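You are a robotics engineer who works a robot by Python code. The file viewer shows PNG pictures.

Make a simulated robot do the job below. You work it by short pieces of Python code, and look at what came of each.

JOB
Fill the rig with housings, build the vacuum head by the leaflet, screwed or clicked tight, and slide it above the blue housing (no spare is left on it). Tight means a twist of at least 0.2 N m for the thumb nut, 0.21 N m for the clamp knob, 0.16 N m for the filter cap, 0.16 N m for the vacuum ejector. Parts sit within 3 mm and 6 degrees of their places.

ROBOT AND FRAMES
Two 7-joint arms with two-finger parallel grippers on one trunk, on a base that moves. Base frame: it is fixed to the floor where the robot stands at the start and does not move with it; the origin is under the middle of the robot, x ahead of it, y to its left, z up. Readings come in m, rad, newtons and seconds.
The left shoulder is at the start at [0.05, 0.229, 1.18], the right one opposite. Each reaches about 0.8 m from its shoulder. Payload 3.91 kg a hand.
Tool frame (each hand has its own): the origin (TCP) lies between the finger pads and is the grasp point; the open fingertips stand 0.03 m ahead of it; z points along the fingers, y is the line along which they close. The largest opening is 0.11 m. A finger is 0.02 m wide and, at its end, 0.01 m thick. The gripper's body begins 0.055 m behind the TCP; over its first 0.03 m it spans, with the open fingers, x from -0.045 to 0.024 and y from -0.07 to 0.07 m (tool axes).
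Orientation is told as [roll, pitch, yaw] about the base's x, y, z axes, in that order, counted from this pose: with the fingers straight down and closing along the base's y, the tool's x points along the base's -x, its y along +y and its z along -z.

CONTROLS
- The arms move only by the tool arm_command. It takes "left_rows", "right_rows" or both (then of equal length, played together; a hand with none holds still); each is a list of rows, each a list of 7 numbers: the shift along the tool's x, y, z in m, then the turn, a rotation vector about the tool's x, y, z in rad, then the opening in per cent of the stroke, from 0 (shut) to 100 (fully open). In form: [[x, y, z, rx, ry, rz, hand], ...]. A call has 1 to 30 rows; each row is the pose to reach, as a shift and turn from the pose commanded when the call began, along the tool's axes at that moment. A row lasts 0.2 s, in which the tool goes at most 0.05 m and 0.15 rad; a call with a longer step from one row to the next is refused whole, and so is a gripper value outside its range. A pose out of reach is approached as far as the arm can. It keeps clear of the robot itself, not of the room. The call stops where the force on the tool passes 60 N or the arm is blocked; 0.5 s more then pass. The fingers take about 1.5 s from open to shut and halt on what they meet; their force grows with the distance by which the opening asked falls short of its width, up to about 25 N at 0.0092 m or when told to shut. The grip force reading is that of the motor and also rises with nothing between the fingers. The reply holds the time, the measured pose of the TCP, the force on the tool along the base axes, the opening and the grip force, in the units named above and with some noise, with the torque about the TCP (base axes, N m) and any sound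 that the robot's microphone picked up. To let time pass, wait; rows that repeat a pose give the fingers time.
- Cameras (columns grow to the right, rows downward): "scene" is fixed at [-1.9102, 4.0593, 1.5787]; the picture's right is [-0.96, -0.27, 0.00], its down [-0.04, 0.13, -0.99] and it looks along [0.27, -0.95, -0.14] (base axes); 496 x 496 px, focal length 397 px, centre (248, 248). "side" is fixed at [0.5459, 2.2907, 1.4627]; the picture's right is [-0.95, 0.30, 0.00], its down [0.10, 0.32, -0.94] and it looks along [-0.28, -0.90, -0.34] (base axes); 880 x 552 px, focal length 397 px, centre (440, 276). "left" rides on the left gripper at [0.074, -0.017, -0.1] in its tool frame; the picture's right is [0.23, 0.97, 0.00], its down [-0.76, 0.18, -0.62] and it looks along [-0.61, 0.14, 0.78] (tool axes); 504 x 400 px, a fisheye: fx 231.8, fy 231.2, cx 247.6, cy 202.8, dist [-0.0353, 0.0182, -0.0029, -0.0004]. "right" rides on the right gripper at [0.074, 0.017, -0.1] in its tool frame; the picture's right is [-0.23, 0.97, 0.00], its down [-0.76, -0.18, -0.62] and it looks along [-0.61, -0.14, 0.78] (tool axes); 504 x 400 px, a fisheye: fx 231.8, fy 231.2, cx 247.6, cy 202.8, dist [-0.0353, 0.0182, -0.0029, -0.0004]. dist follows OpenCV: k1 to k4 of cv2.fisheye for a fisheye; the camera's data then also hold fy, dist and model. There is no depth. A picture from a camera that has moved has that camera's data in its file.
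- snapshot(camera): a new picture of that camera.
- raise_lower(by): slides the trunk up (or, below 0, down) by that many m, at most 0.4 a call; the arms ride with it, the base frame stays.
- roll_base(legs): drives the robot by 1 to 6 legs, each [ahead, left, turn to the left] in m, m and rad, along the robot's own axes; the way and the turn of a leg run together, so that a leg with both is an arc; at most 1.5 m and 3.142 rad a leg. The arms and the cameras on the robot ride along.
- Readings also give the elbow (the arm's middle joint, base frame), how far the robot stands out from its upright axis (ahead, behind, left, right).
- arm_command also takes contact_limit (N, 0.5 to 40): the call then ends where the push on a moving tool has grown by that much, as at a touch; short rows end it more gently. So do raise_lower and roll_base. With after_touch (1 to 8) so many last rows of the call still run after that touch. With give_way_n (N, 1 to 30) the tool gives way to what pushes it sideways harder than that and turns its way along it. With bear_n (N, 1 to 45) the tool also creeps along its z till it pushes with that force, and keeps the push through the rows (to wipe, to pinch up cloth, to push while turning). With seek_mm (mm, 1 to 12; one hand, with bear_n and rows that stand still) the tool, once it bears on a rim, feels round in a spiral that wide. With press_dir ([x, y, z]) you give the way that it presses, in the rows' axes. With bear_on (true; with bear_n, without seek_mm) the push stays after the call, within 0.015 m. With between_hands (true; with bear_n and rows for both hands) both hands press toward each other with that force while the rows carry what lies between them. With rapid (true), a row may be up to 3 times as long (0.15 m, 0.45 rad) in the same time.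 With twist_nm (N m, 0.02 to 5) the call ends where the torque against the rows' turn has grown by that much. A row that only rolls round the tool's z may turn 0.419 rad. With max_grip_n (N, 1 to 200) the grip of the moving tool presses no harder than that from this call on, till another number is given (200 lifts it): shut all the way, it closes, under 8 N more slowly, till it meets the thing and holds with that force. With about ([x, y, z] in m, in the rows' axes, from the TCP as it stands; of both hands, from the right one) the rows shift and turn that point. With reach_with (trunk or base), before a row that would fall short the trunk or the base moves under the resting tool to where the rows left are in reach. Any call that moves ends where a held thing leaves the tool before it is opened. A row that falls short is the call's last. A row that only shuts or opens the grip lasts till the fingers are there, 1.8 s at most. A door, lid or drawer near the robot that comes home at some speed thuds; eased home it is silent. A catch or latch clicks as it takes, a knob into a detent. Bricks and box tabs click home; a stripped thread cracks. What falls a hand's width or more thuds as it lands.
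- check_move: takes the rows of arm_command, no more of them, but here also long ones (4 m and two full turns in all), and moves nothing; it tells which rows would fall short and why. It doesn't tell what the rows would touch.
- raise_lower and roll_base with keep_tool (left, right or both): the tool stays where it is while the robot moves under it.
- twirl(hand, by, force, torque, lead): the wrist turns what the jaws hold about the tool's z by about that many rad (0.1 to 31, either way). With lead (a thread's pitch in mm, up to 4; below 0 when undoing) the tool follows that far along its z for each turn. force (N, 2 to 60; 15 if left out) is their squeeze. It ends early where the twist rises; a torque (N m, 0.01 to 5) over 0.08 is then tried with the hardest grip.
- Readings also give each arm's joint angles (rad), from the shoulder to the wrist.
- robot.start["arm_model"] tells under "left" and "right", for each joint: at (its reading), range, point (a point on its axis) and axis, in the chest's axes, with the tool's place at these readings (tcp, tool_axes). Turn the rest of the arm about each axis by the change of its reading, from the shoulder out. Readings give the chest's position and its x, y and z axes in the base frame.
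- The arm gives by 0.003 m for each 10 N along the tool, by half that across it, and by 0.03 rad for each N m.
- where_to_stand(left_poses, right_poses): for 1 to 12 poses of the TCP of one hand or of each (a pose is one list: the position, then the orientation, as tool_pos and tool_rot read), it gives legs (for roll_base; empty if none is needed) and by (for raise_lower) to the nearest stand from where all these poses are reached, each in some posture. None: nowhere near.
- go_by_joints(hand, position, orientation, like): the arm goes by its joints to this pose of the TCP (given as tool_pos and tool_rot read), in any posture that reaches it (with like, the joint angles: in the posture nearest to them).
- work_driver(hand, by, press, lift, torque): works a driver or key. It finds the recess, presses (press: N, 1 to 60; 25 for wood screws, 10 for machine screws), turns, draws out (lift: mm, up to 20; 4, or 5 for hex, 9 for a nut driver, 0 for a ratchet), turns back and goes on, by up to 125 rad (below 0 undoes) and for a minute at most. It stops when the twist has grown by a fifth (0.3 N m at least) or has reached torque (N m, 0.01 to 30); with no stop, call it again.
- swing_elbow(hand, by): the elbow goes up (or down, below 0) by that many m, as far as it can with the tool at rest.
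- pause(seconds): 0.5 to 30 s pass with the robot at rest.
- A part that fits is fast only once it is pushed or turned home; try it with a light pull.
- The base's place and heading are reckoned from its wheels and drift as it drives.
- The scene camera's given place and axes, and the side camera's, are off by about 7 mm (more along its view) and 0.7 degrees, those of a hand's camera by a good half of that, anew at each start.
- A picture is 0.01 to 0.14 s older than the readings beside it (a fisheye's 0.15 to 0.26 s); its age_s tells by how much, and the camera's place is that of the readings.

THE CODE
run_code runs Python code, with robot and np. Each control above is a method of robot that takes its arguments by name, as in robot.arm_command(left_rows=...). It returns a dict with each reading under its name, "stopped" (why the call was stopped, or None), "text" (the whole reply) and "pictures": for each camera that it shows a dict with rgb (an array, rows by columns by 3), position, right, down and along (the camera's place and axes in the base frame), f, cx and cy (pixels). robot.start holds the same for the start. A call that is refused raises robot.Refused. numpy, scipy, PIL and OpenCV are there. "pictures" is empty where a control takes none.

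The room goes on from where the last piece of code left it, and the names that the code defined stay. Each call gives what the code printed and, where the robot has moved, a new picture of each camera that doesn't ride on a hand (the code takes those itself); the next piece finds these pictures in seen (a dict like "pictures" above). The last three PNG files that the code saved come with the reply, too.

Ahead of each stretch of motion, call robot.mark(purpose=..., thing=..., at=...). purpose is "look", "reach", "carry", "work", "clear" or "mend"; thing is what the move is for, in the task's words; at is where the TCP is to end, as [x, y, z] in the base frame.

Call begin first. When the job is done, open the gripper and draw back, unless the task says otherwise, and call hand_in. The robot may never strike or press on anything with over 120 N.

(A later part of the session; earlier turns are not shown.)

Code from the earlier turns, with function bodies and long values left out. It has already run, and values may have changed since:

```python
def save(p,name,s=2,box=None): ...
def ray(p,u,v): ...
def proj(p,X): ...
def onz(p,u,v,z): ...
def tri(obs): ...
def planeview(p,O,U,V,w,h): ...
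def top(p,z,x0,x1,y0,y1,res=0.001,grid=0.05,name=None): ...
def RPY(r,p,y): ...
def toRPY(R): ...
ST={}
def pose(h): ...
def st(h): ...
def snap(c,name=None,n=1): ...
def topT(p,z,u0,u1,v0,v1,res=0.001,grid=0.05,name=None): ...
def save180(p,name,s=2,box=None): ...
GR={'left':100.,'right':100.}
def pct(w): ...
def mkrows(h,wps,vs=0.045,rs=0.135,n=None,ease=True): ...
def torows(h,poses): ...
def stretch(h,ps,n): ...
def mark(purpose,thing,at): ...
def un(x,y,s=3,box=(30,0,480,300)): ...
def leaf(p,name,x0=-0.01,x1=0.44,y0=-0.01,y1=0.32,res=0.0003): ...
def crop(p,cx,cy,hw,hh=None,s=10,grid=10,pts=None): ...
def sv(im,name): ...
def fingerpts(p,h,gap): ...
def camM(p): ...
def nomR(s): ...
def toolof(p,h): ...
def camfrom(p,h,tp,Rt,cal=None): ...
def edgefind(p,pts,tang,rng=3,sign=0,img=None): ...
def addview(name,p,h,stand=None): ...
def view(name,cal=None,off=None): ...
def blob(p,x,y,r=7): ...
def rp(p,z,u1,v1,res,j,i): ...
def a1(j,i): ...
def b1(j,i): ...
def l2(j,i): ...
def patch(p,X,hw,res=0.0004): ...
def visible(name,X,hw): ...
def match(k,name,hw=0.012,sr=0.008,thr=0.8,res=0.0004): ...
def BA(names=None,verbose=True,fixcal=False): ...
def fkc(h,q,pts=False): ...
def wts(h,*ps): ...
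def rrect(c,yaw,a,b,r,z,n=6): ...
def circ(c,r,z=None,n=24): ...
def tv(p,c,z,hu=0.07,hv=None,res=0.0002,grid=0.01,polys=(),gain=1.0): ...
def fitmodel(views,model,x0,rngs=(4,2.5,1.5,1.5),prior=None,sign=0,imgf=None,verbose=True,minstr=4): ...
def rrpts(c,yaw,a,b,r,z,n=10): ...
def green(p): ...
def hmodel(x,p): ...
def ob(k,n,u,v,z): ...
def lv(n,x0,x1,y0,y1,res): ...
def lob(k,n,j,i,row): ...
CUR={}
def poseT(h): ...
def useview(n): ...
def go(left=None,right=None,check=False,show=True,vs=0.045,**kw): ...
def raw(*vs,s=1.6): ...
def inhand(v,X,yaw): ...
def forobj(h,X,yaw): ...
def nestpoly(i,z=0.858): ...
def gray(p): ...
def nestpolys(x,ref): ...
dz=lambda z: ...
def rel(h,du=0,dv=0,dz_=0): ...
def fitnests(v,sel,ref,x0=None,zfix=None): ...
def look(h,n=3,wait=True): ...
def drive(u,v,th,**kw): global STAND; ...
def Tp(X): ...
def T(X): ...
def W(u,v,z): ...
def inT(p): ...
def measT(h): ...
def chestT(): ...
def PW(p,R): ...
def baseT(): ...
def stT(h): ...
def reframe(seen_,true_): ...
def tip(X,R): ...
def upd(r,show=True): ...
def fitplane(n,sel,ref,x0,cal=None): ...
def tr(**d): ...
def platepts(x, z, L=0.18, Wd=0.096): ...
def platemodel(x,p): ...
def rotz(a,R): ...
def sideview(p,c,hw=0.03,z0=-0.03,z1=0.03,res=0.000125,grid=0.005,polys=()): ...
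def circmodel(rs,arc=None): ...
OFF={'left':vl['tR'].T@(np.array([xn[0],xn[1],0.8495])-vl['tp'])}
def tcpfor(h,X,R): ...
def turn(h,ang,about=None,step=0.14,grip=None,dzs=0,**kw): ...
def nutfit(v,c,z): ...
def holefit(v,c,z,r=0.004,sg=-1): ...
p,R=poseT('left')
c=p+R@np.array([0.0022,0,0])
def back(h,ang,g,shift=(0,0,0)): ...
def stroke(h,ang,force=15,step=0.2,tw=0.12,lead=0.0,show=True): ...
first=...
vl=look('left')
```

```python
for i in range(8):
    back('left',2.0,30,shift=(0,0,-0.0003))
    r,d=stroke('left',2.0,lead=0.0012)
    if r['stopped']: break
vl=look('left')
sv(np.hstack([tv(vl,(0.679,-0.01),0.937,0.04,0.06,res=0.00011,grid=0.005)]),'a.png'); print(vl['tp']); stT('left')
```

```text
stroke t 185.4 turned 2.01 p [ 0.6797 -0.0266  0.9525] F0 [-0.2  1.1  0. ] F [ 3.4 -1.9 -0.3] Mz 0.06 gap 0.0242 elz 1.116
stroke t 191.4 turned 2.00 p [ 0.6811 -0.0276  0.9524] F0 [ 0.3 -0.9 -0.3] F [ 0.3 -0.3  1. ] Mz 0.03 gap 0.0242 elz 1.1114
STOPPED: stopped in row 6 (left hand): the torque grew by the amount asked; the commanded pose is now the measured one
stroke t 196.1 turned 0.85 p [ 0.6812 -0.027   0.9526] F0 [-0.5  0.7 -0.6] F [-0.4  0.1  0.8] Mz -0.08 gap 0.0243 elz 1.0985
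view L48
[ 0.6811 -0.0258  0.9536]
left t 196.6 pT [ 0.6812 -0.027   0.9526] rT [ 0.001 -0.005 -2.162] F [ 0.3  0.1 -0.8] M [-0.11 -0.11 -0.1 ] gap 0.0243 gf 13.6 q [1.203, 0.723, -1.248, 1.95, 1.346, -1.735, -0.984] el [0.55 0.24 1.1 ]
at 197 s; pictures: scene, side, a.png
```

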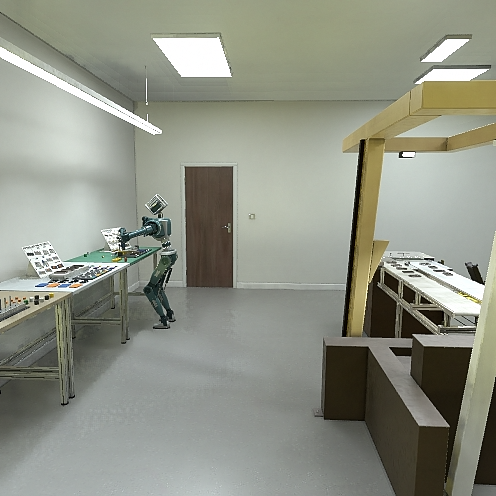

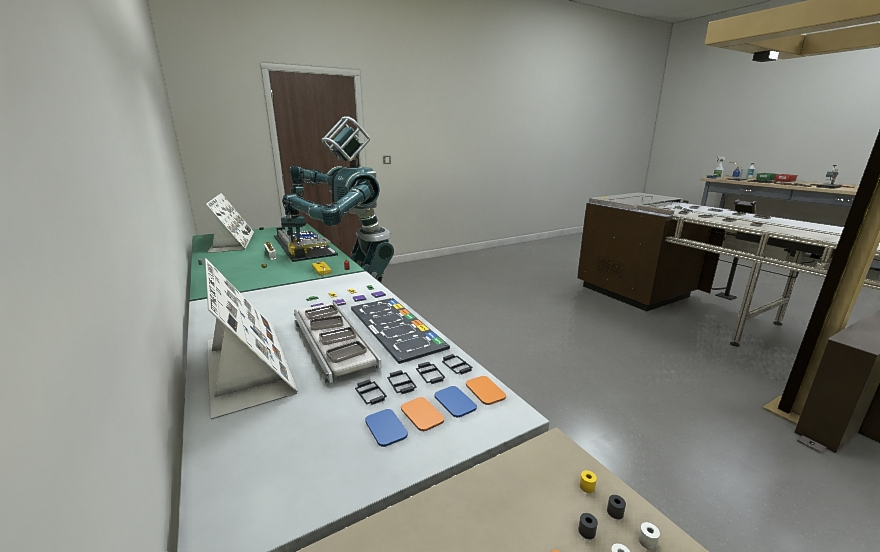

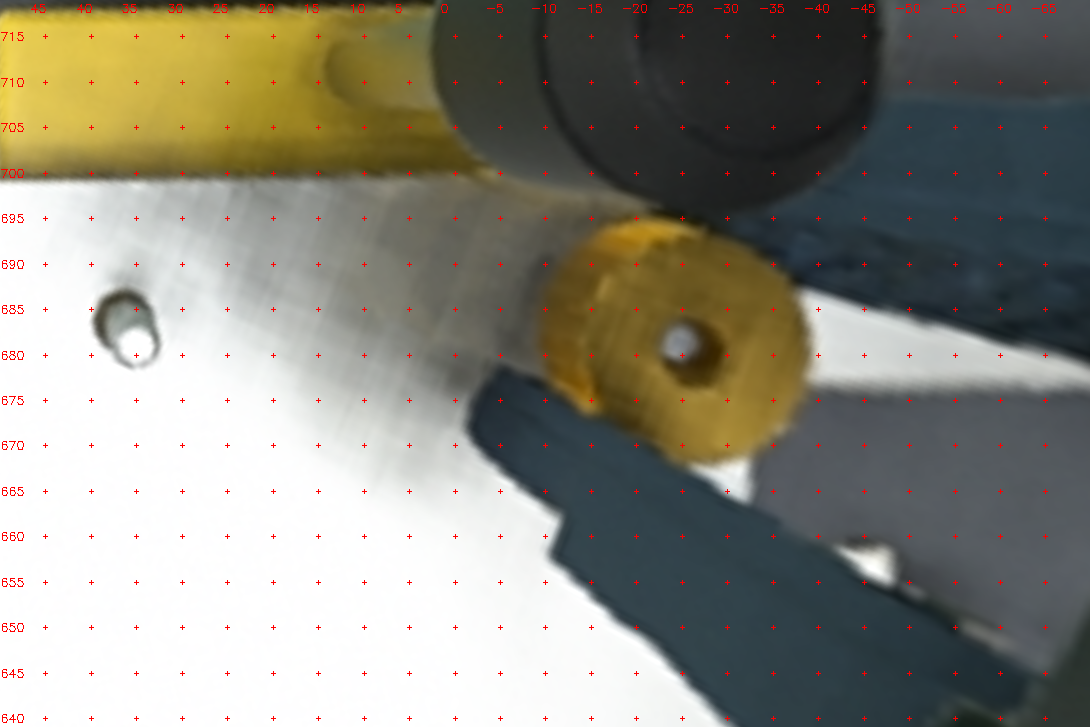

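```python
def tighten(h,target,step=0.04,maxn=14,force=200):
    upd(robot.arm_command(**{h+'_rows':[[0,0,0,0,0,0,0]]},max_grip_n=force)); GR[h]=0
    y0=toRPY(measT(h)[1])[2]; out=[]
    for i in range(maxn):
        r=upd(robot.arm_command(**{h+'_rows':[[0,0,0,0,0,step/2,0],[0,0,0,0,0,step,0]]})); CUR.pop(h,None)
        m=ST[h+'_moment'][2]; out.append((round((y0-toRPY(measT(h)[1])[2]+1)%(2*np.pi)-1,3),m))
        if m>=target or r['stopped']: break
    print(out); stT(h)
tighten('left',0.26)
```

```text
[(np.float64(0.029), 0.14), (np.float64(0.065), 0.12), (np.float64(0.105), 0.22), (np.float64(0.143), 0.21), (np.float64(0.183), 0.27)]
left t 200.1 pT [ 0.6812 -0.0271  0.9526] rT [-0.001 -0.004 -2.345] F [ 0.4 -0.2  0.2] M [-0.02  0.02  0.27] gap 0.024 gf 24.8 q [1.21, 0.723, -1.258, 1.95, 1.347, -1.73, -1.166] el [0.55 0.24 1.1 ]
at 200 s; pictures: scene, side
```

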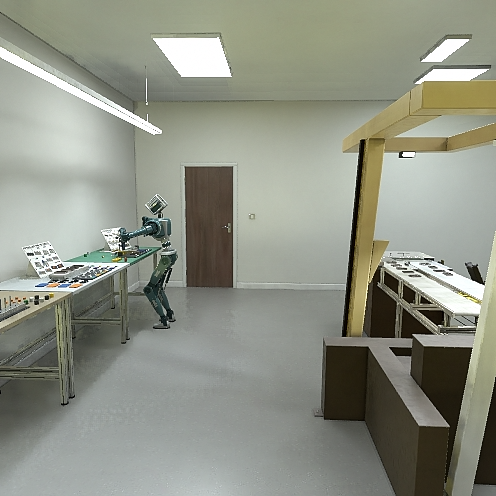

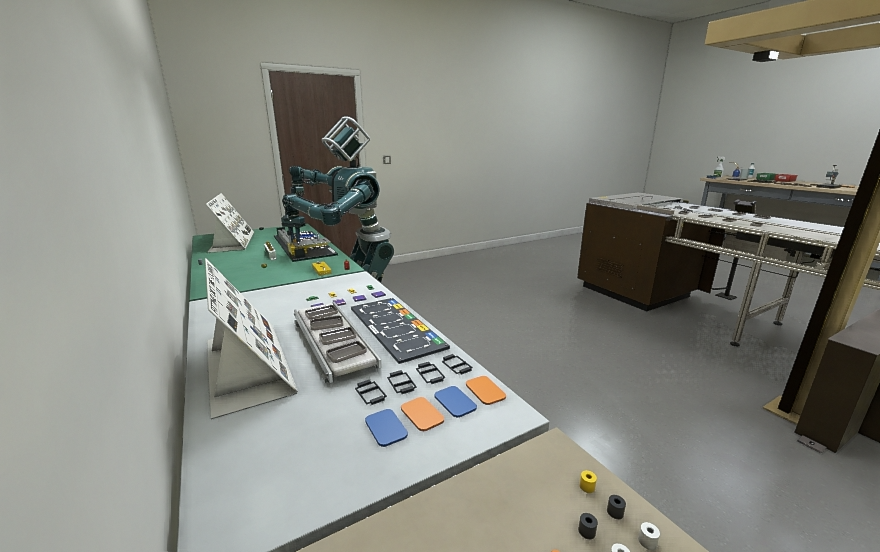

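```python
tighten('left',0.0,step=0.035,maxn=1)
mark('clear','thumb nut',(0.681,-0.027,1.035))
go(left=[(None,None,30)],show=False)
go(left=[(rel('left',0,0,0.03),None,30,0.015),(rel('left',0,0,0.085),None,30)],show=False)
mark('reach','thumb nut',(0.867,0.115,0.882))
Rl=RPY(0,0,0.0)
go(left=[((0.78,0.06,1.04),RPY(0,0,-1.2),40),((0.862,0.112,0.98),RPY(0,0,-0.2),45),((0.866,0.115,0.925),Rl,45,0.02)])
vl=look('left')
xn=holefit(vl,(0.867,0.115),0.864)
sv(raw(vl,s=2),'b.png')
sv(tv(vl,(0.867,0.115),0.864,0.03,res=0.0001,grid=0.005,polys=[circ(xn,0.013),xn[:3]]),'a.png')
```

```text
[(np.float64(0.031), 0.34)]
left t 201.2 pT [ 0.6815 -0.0261  0.9516] rT [ 0.    -0.003 -2.377] F [ 2.4  0.2 -0.1] M [ 0.   -0.04  0.34] gap 0.024 gf 23.9 q [1.211, 0.724, -1.258, 1.95, 1.347, -1.728, -1.197] el [0.55 0.24 1.1 ]
left t 207.8 pT [0.8662 0.1136 0.9247] rT [-0.004  0.    -0.013] F [0.2 1.1 0.7] M [-0.03  0.03  0.  ] gap 0.0501 gf 0.1 q [1.358, 0.592, -1.354, 0.977, 1.374, -1.55, 0.367] el [0.58 0.21 1.12]
view L49
fit [0.8693 0.1165 0.864  0.8064] med res 0.08 17
at 208 s; pictures: scene, side, b.png, a.png
```

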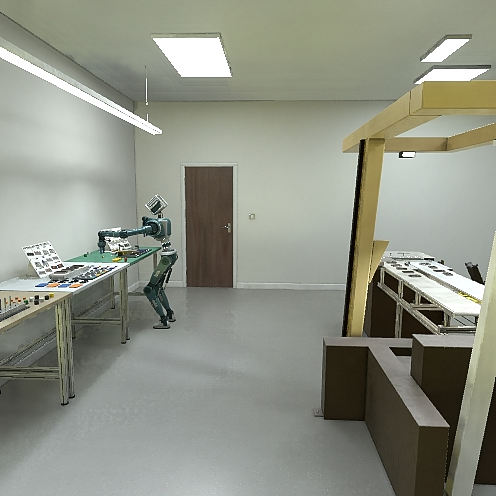

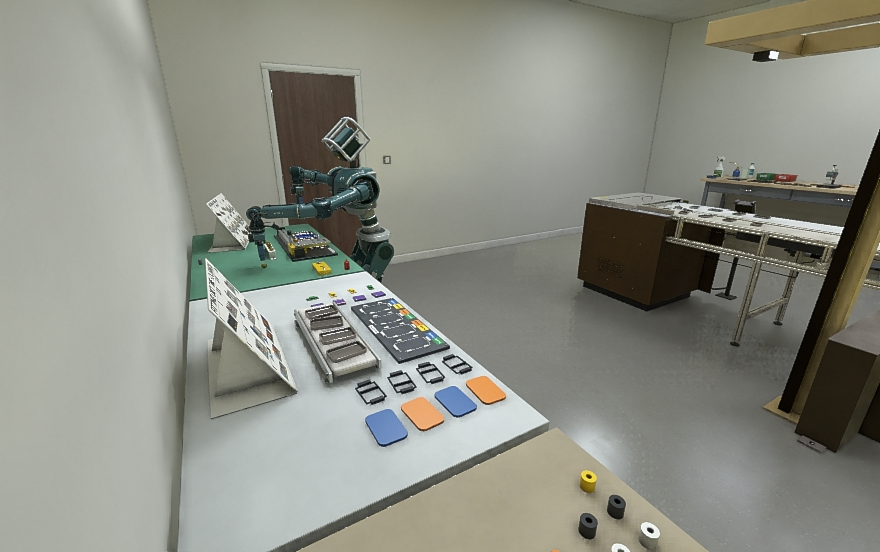

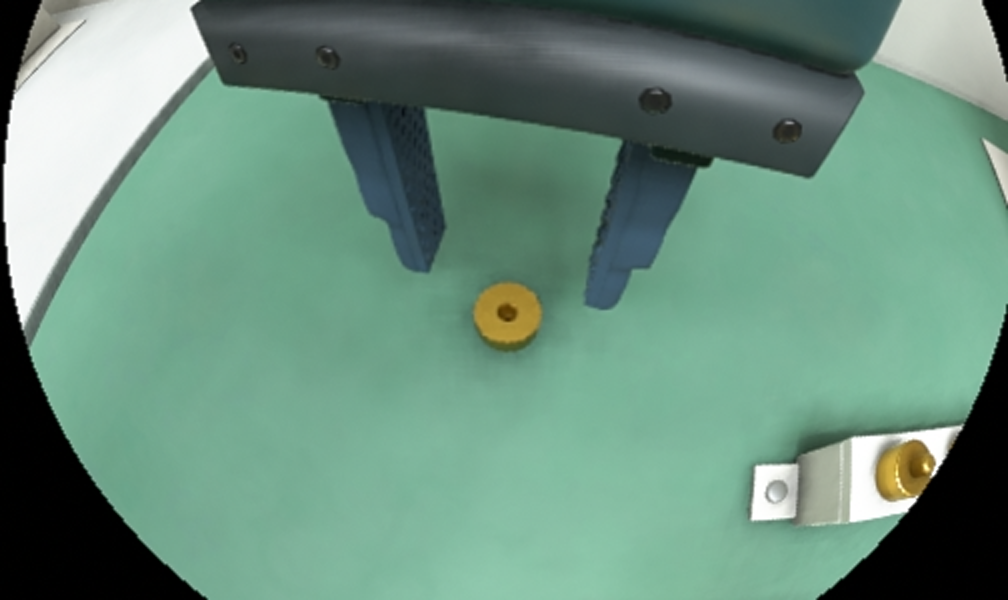

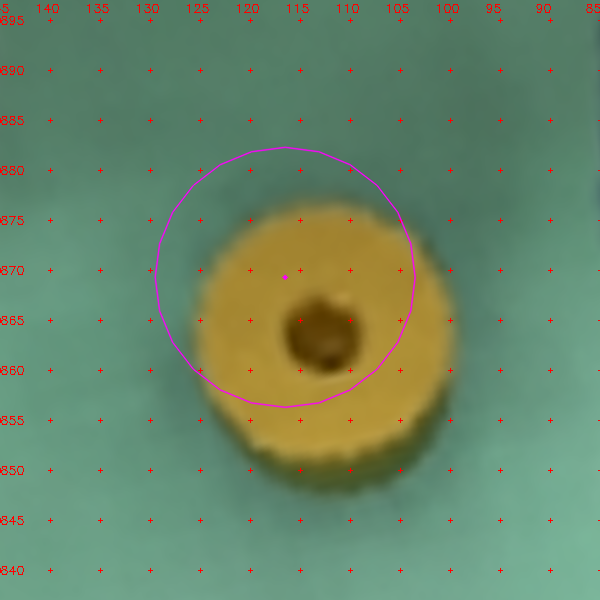

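```python
pg=np.array([0.8632,0.1126,0.8825])
go(left=[(pg+dz(.02),Rl,42,0.02),(pg,Rl,38,0.01)],show=False)
go(left=[(None,None,0)],max_grip_n=20)
vl=look('left',wait=False)
xn=fitmodel([vl],circmodel([0.013]),[0.8637,0.1126,0.864,1],prior=[1,1,1e-5,1],rngs=(4,2,1.5)); print(vl['tp'])
xn=holefit(vl,xn,0.864,sg=1)
sv(tv(vl,xn,0.864,0.03,res=0.0001,grid=0.005,polys=[circ(xn,0.013),xn[:3]]),'c.png')
OFF['left']=vl['tR'].T@(np.array([xn[0],xn[1],0.8495])-vl['tp']); print(OFF)
STUD={'R':np.array([0.681,-0.0265,0.931]),'L':np.array([0.6806,0.0355,0.931])}
Rl=RPY(0,0,0.2); pl=tcpfor('left',STUD['L']+dz(0.027),Rl)
w=[(rel('left',0,0,0.05),None,0),((0.77,0.10,1.02),Rl,0),(pl+[0,0.005,0.045],Rl,0),(pl,Rl,0,0.015)]
mark('carry','thumb nut',pl-dz(0.03))
go(left=w)
vl=look('left')
sv(raw(vl,s=2),'b.png')
sv(tv(vl,(0.679,0.005),0.931,0.04,0.07,res=0.00011,grid=0.005),'a.png'); print(vl['tp']+vl['tR']@OFF['left'],vl['position'])
```

```text
left t 210.8 pT [0.8627 0.1141 0.8834] rT [ 0.004  0.001 -0.002] F [ 0.9  0.4 -0.5] M [-0.02  0.    0.  ] gap 0.0252 gf 18.2 q [1.285, 0.576, -1.358, 0.951, 1.342, -1.48, 0.37] el [0.58 0.2  1.11]
view L50
fit [0.8626 0.1136 0.864  0.9843] med res 0.24 40
[0.863  0.1134 0.8831]
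fit [0.8623 0.1135 0.864  0.9224] med res 0.36 40
{'left': array([ 0.0006, -0.0001,  0.0336])}
left t 213.6 pT [0.6807 0.0365 0.9899] rT [-0.004 -0.001  0.2  ] F [-0.2  0.1 -0.8] M [0.01 0.01 0.  ] gap 0.0252 gf 17.2 q [1.332, 0.918, -1.271, 1.997, 1.482, -1.724, 1.264] el [0.52 0.29 1.13]
view L51
[0.6811 0.0357 0.9581] [0.6131 0.0062 1.0932]
at 214 s; pictures: scene, side, c.png, b.png, a.png
```

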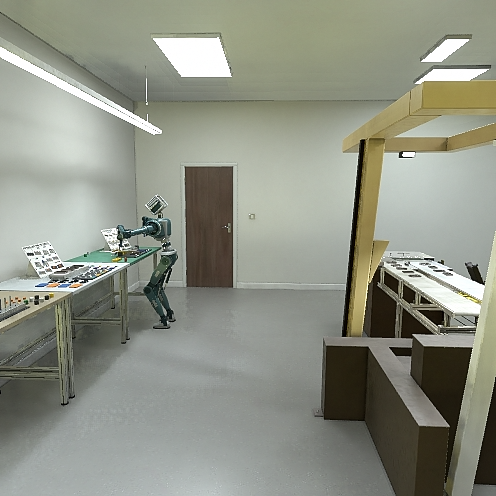

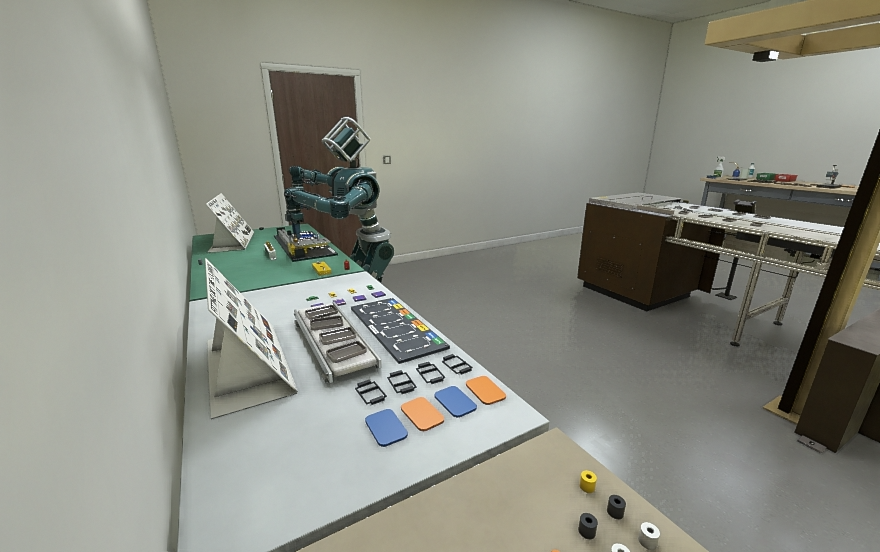

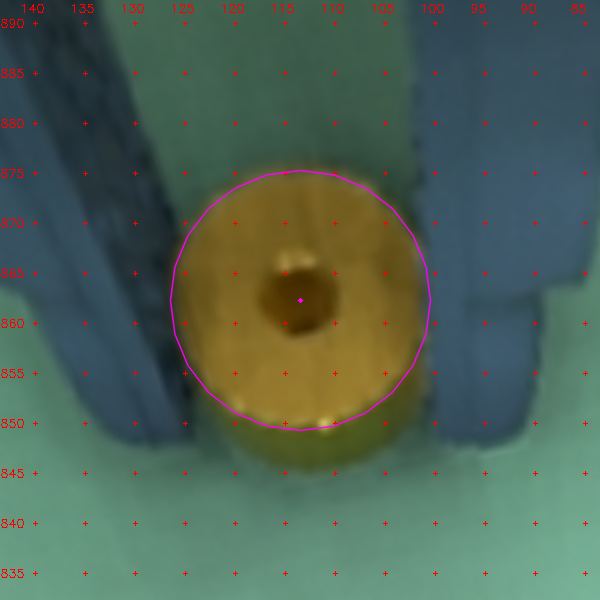

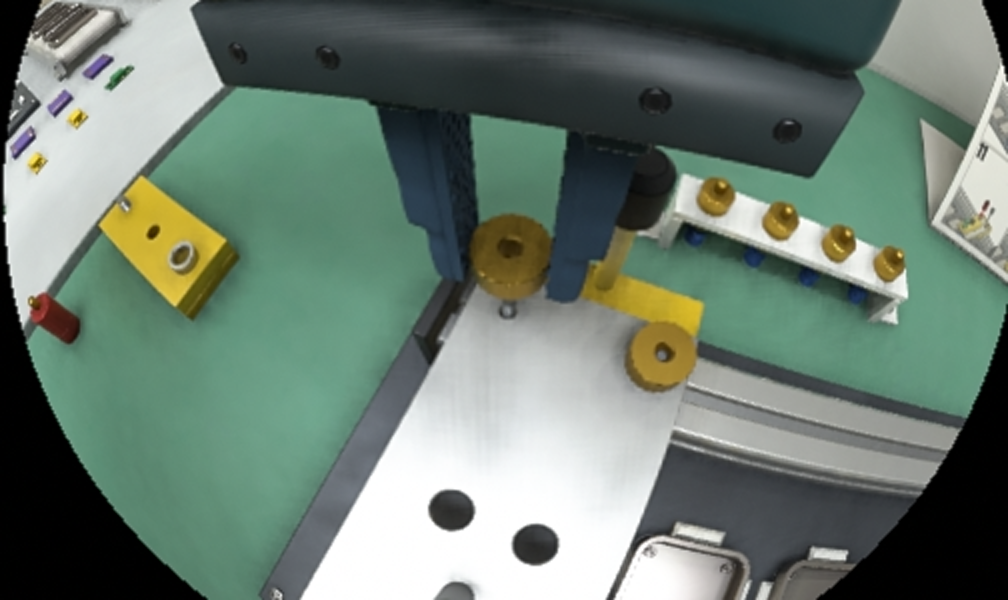

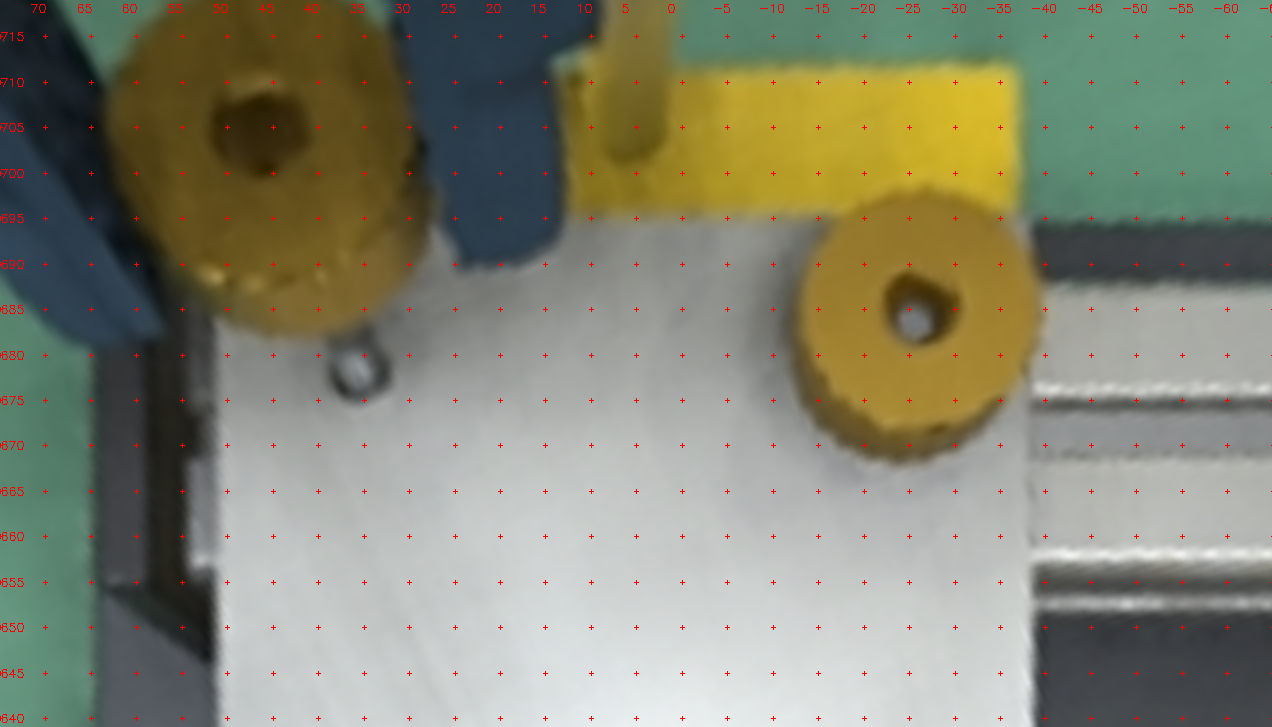

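```python
mark('work','thumb nut',(0.682,0.036,0.953))
pt=tcpfor('left',[0.6828,0.0367,0.935],Rl)
go(left=[(pt,Rl,0,0.008)],show=False)
go(left=[(pt-dz(0.014),Rl,0,0.002)],contact_limit=4)
vl=look('left',wait=False)
sv(tv(vl,(0.679,0.005),0.931,0.04,0.07,res=0.00011,grid=0.005),'a.png'); print(vl['tp']+vl['tR']@OFF['left'])
```

```text
STOPPED: stopped in row 6 (left hand): the force on the tool changed by as much as was asked; the commanded pose now lies on the row's line, as far along as the tool got
left t 216.8 pT [0.6823 0.0356 0.958 ] rT [0.006 0.001 0.199] F [-2.9 -0.2  0.9] M [-0.02  0.08 -0.02] gap 0.0252 gf 18.9 q [1.272, 0.913, -1.302, 1.983, 1.415, -1.674, 1.25] el [0.52 0.29 1.13]
view L52
[0.6809 0.0355 0.9255]
at 217 s; pictures: scene, side, a.png
```

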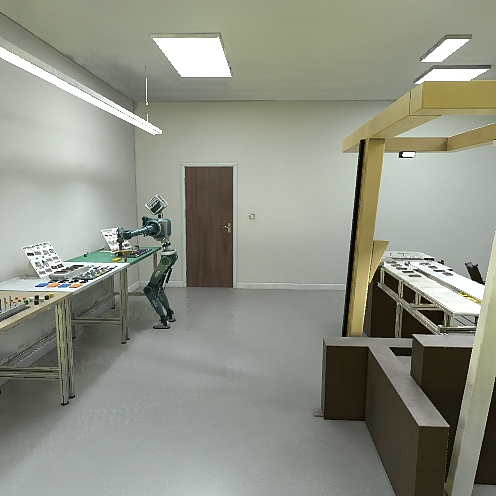

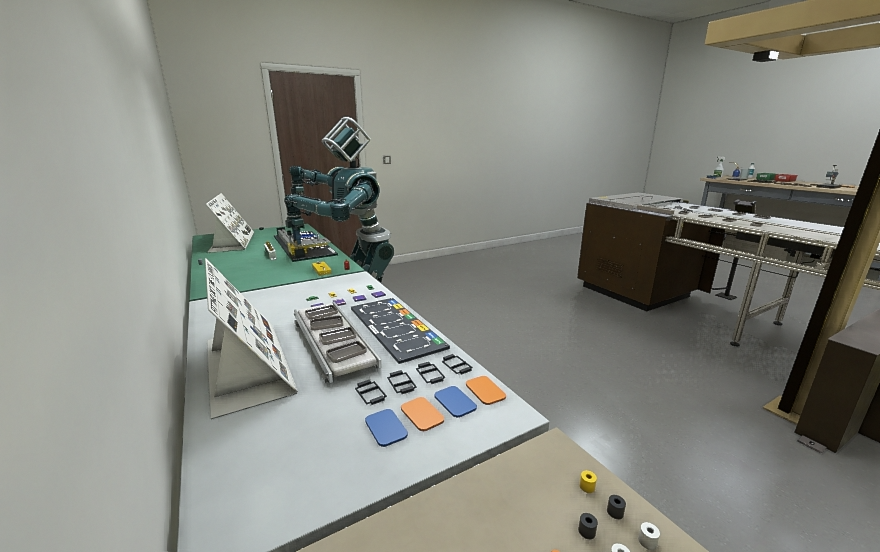

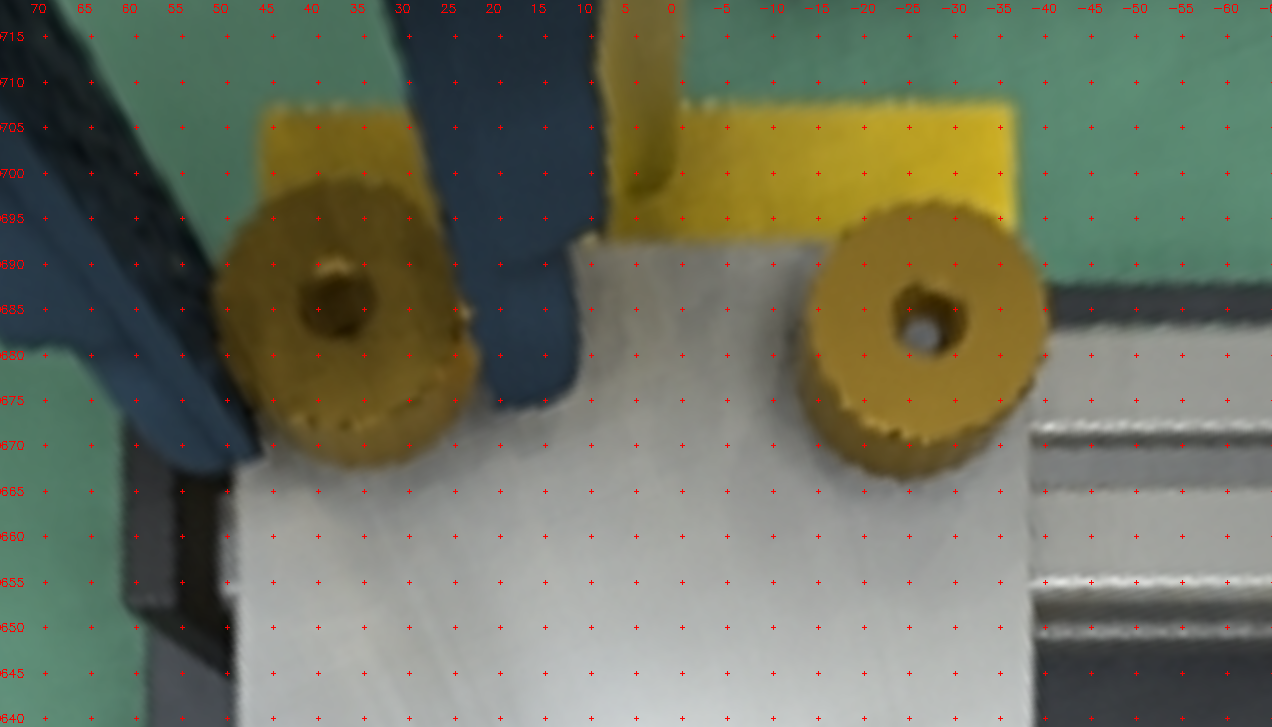

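```python
go(left=[(rel('left',-0.0012,0,0),None,0)],show=False)
turn('left',2.0,about=[0.001,0,0],bear_n=3,twist_nm=0.15)
for i in range(14):
    back('left',2.0,30,shift=(0.001 if i==0 else 0,0,-0.0001))
    r,d=stroke('left',2.0,lead=0.0015)
    if r['stopped']: break
vl=look('left')
sv(np.hstack([tv(vl,(0.679,0.01),0.934,0.04,0.06,res=0.00011,grid=0.005)]),'a.png'); print(vl['tp']); stT('left')
```

```text
left t 220.6 pT [0.68   0.0348 0.9582] rT [ 0.004  0.006 -1.799] F [0.3 0.3 2. ] M [-0.02  0.04  0.04] gap 0.0252 gf 17.5 q [1.295, 0.918, -1.332, 1.997, 1.419, -1.656, -0.738] el [0.52 0.28 1.13]
stroke t 226.0 turned 2.01 p [0.6799 0.0346 0.9574] F0 [-0.5 -0.3 -0.1] F [0.7 0.8 3.4] Mz 0.02 gap 0.025 elz 1.1241
stroke t 231.2 turned 2.00 p [0.6802 0.0352 0.9561] F0 [ 1.  -0.6 -0.2] F [-0.8  3.4  0.7] Mz 0.02 gap 0.0243 elz 1.1264
stroke t 236.6 turned 2.01 p [0.6801 0.0351 0.9561] F0 [-0.2 -0.7 -0.5] F [-0.4  0.1 -0.7] Mz 0.03 gap 0.0243 elz 1.1275
stroke t 242.3 turned 2.00 p [0.68   0.0348 0.9565] F0 [-0.2  0.5  0.2] F [0.1 1.2 0.5] Mz 0.01 gap 0.0241 elz 1.1241
stroke t 247.5 turned 2.01 p [0.68   0.0336 0.9556] F0 [-0.4 -0.2  0.1] F [0.2 1.7 2.9] Mz 0.04 gap 0.0242 elz 1.1247
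stroke t 252.9 turned 2.00 p [0.6812 0.0355 0.9545] F0 [-0.1  0.   0.3] F [0.5 3.5 0.9] Mz 0.02 gap 0.0243 elz 1.1234
stroke t 258.4 turned 2.00 p [0.6819 0.0352 0.9535] F0 [-0.1  0.7 -0.4] F [0.1 0.4 1.2] Mz 0.01 gap 0.0245 elz 1.1256
stroke t 264.1 turned 2.00 p [0.6802 0.0355 0.9537] F0 [-0.1  0.6 -0.1] F [ 0.2 -0.6  0.4] Mz 0.01 gap 0.0242 elz 1.1203
stroke t 269.6 turned 2.00 p [0.6803 0.0358 0.9538] F0 [ 0.4  0.3 -0.3] F [ 0.1  1.1 -0.2] Mz 0.01 gap 0.0244 elz 1.1261
stroke t 275.1 turned 2.00 p [0.6805 0.0341 0.9551] F0 [ 0.9 -0.3  0.7] F [-0.5  0.1 -0.7] Mz 0.03 gap 0.0245 elz 1.124
stroke t 280.4 turned 2.00 p [0.6803 0.0349 0.9525] F0 [1.4 0.1 0.1] F [-0.1 -0.4  1.2] Mz -0.02 gap 0.0243 elz 1.1256
stroke t 285.9 turned 2.01 p [0.6798 0.0346 0.9534] F0 [-0.4 -0.4 -0.2] F [1.2 0.4 2. ] Mz 0.03 gap 0.0244 elz 1.122
STOPPED: stopped in row 4 (left hand): the torque grew by the amount asked; the commanded pose is now the measured one
stroke t 290.5 turned 0.46 p [0.6799 0.0346 0.9532] F0 [-0.2  0.9 -0.1] F [-0.2  0.  -0.4] Mz -0.1 gap 0.024 elz 1.1119
view L53
[0.6805 0.0353 0.9532]
left t 291.0 pT [0.6799 0.0346 0.9532] rT [ 0.003 -0.002 -0.256] F [-0.2  0.   0.3] M [ 0.03  0.   -0.08] gap 0.024 gf 13.2 q [1.216, 0.909, -1.257, 1.99, 1.382, -1.686, 0.794] el [0.51 0.28 1.11]
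at 291 s; pictures: scene, side, a.png
```

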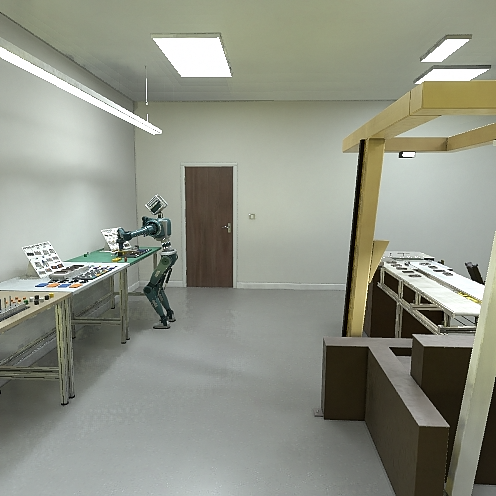

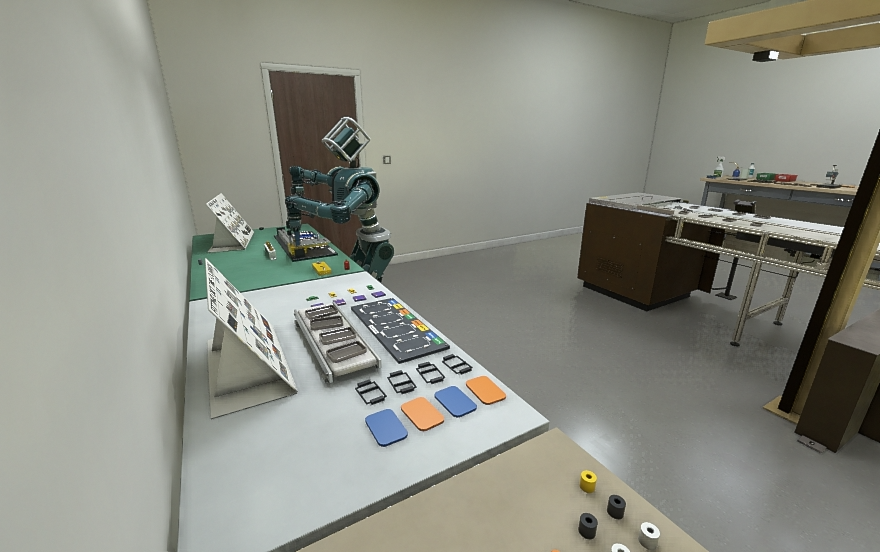

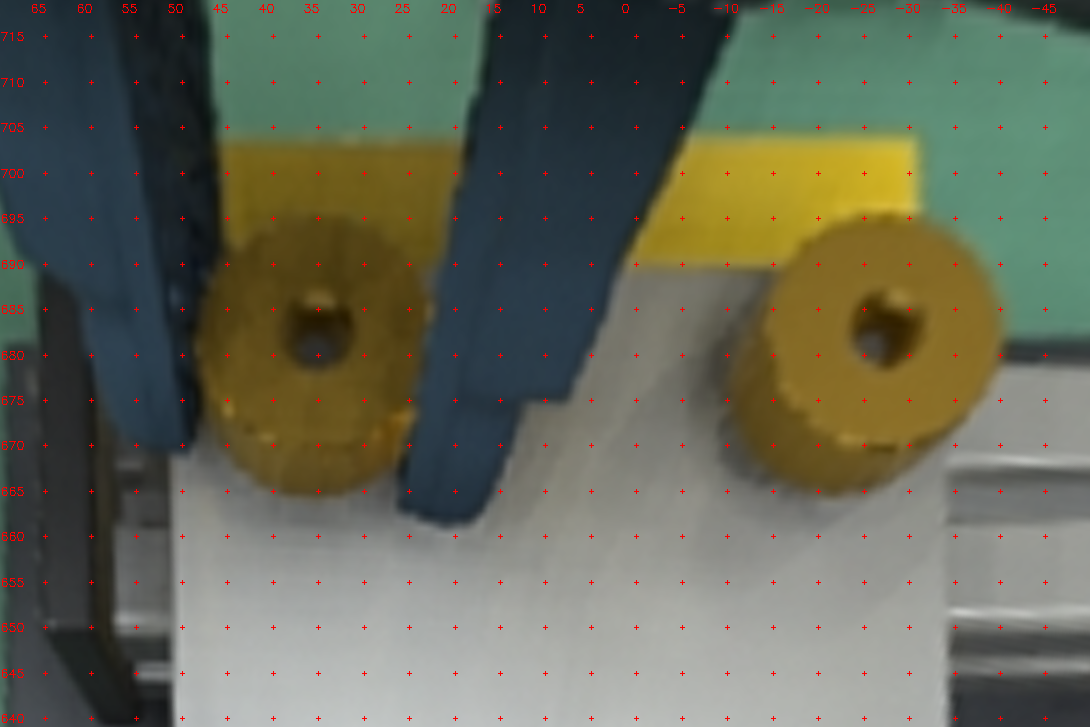

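```python
tighten('left',0.28)
mark('clear','thumb nut',(0.68,0.035,1.035))
go(left=[(None,None,30)],show=False)
go(left=[(rel('left',0,0,0.03),None,30,0.015),(rel('left',0,0.003,0.085),None,35)],show=False)
vl=look('left')
sv(raw(vl,s=2),'b.png')
sv(np.hstack([tv(view(n),(0.806,-0.11),0.90,0.04,0.11,res=0.0002) for n in(vl['name'],)]),'c.png')
sv(np.hstack([sideview(view(n),(0.805,v,0.89),hw=0.022,z0=-0.05,z1=0.04,res=0.00015) for n,v in(('L27',-0.086),('L29',-0.086),('L31',-0.041),('L20',-0.176),('R16',-0.176))]),'a.png')
```

```text
[(np.float64(0.03), 0.15), (np.float64(0.07), 0.19), (np.float64(0.108), 0.22), (np.float64(0.146), 0.26), (np.float64(0.184), 0.28)]
left t 294.8 pT [0.6817 0.0349 0.953 ] rT [ 0.003 -0.003 -0.44 ] F [ 0.1 -0.6  0.5] M [0.   0.01 0.28] gap 0.0237 gf 24.9 q [1.22, 0.911, -1.262, 1.99, 1.384, -1.682, 0.607] el [0.51 0.28 1.11]
view L54
at 297 s; pictures: scene, side, b.png, c.png, a.png
```

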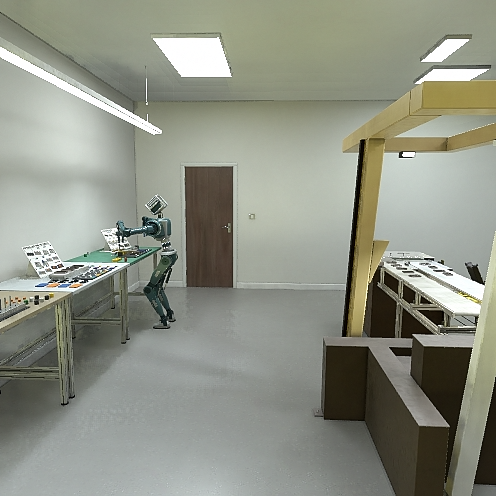

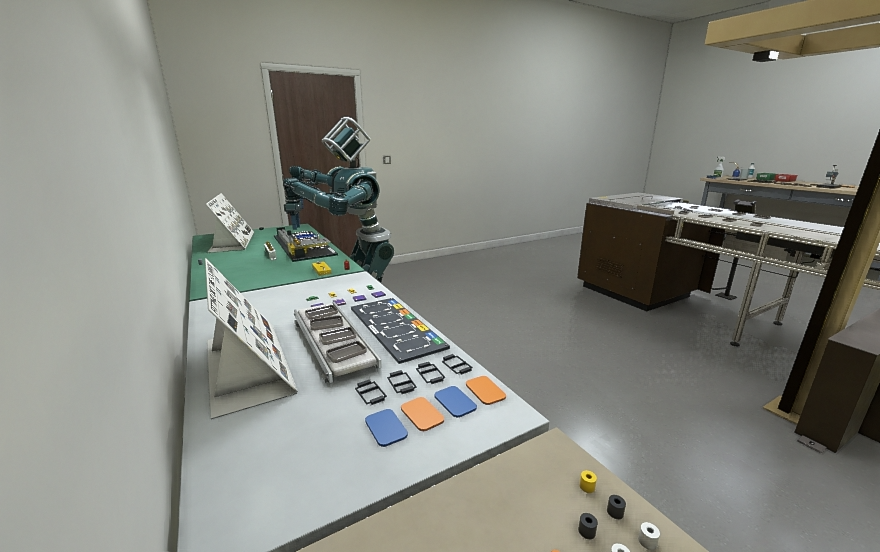

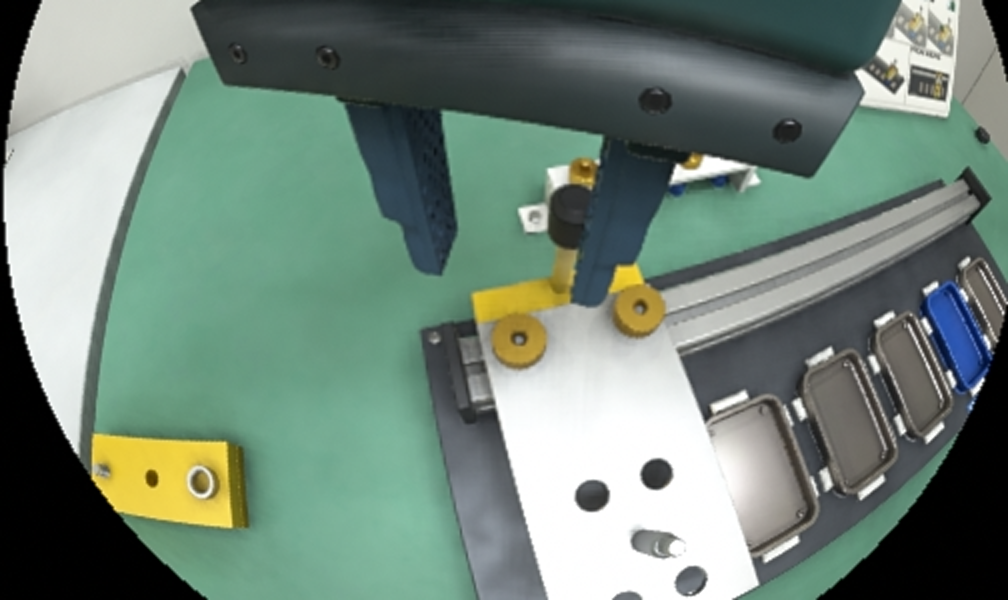

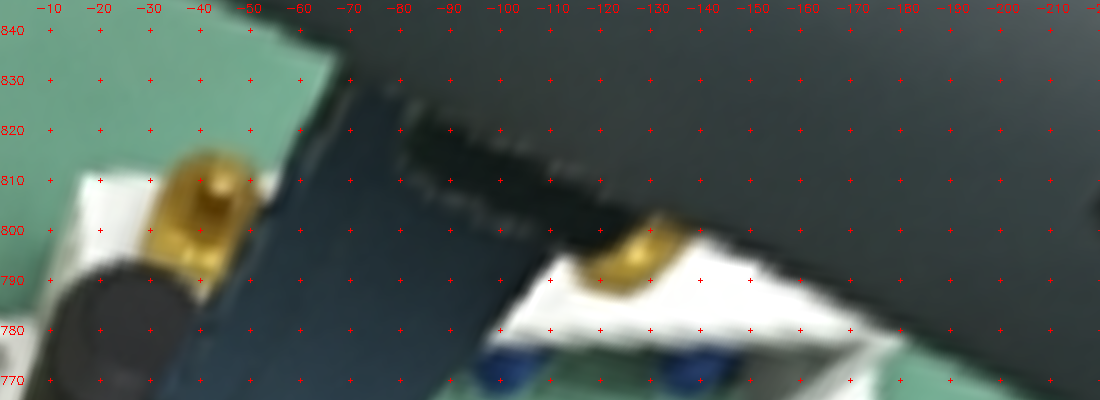

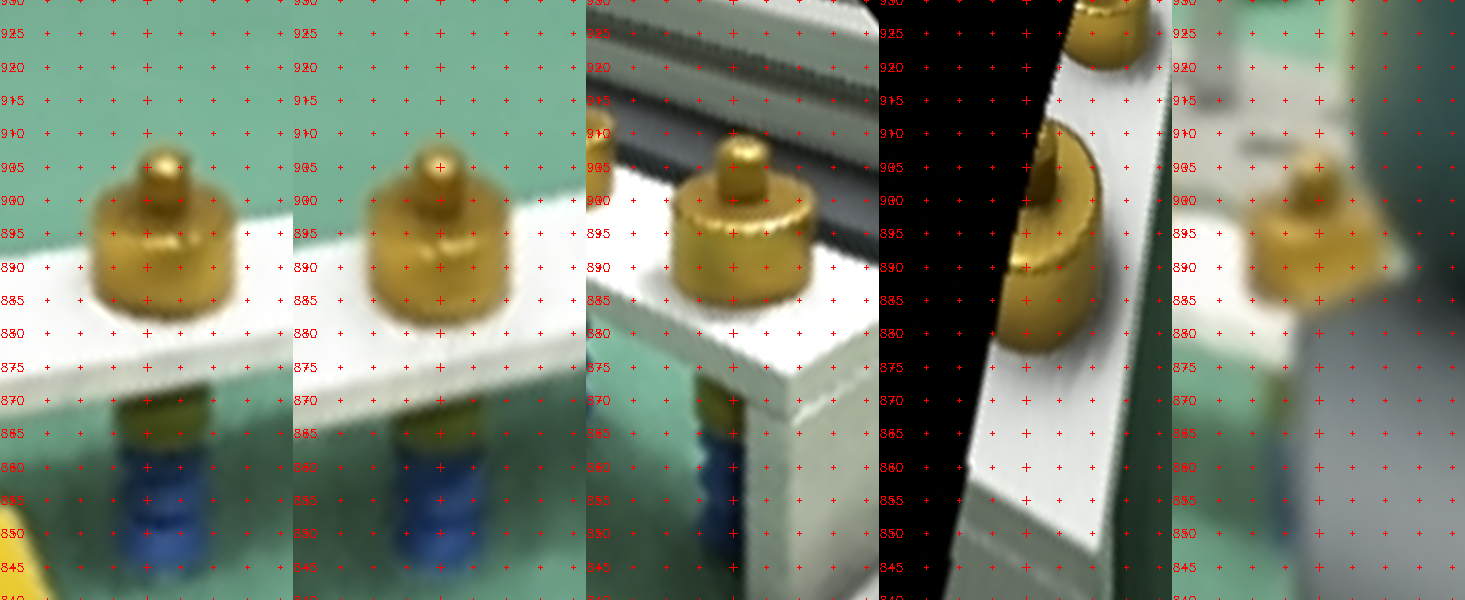

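```python
Rl=RPY(0,0,-0.1)
mark('reach','suction cup',(0.805,-0.041,0.92))
go(left=[((0.78,-0.025,1.04),Rl,38),((0.803,-0.041,1.0),Rl,38),((0.804,-0.041,0.955),Rl,38,0.023)])
vl=look('left')
sv(raw(vl,s=2),'b.png')
sv(tv(vl,(0.806,-0.10),0.90,0.03,0.095,res=0.000135,grid=0.005),'a.png')
```

```text
left t 299.2 pT [ 0.8044 -0.043   0.9536] rT [ 0.003  0.003 -0.101] F [-0.5  0.1 -0.9] M [-0.01  0.   -0.02] gap 0.0417 gf 0.1 q [1.386, 0.476, -1.386, 1.365, 1.389, -1.639, 0.78] el [0.6  0.17 1.13]
view L55
at 300 s; pictures: scene, side, b.png, a.png
```

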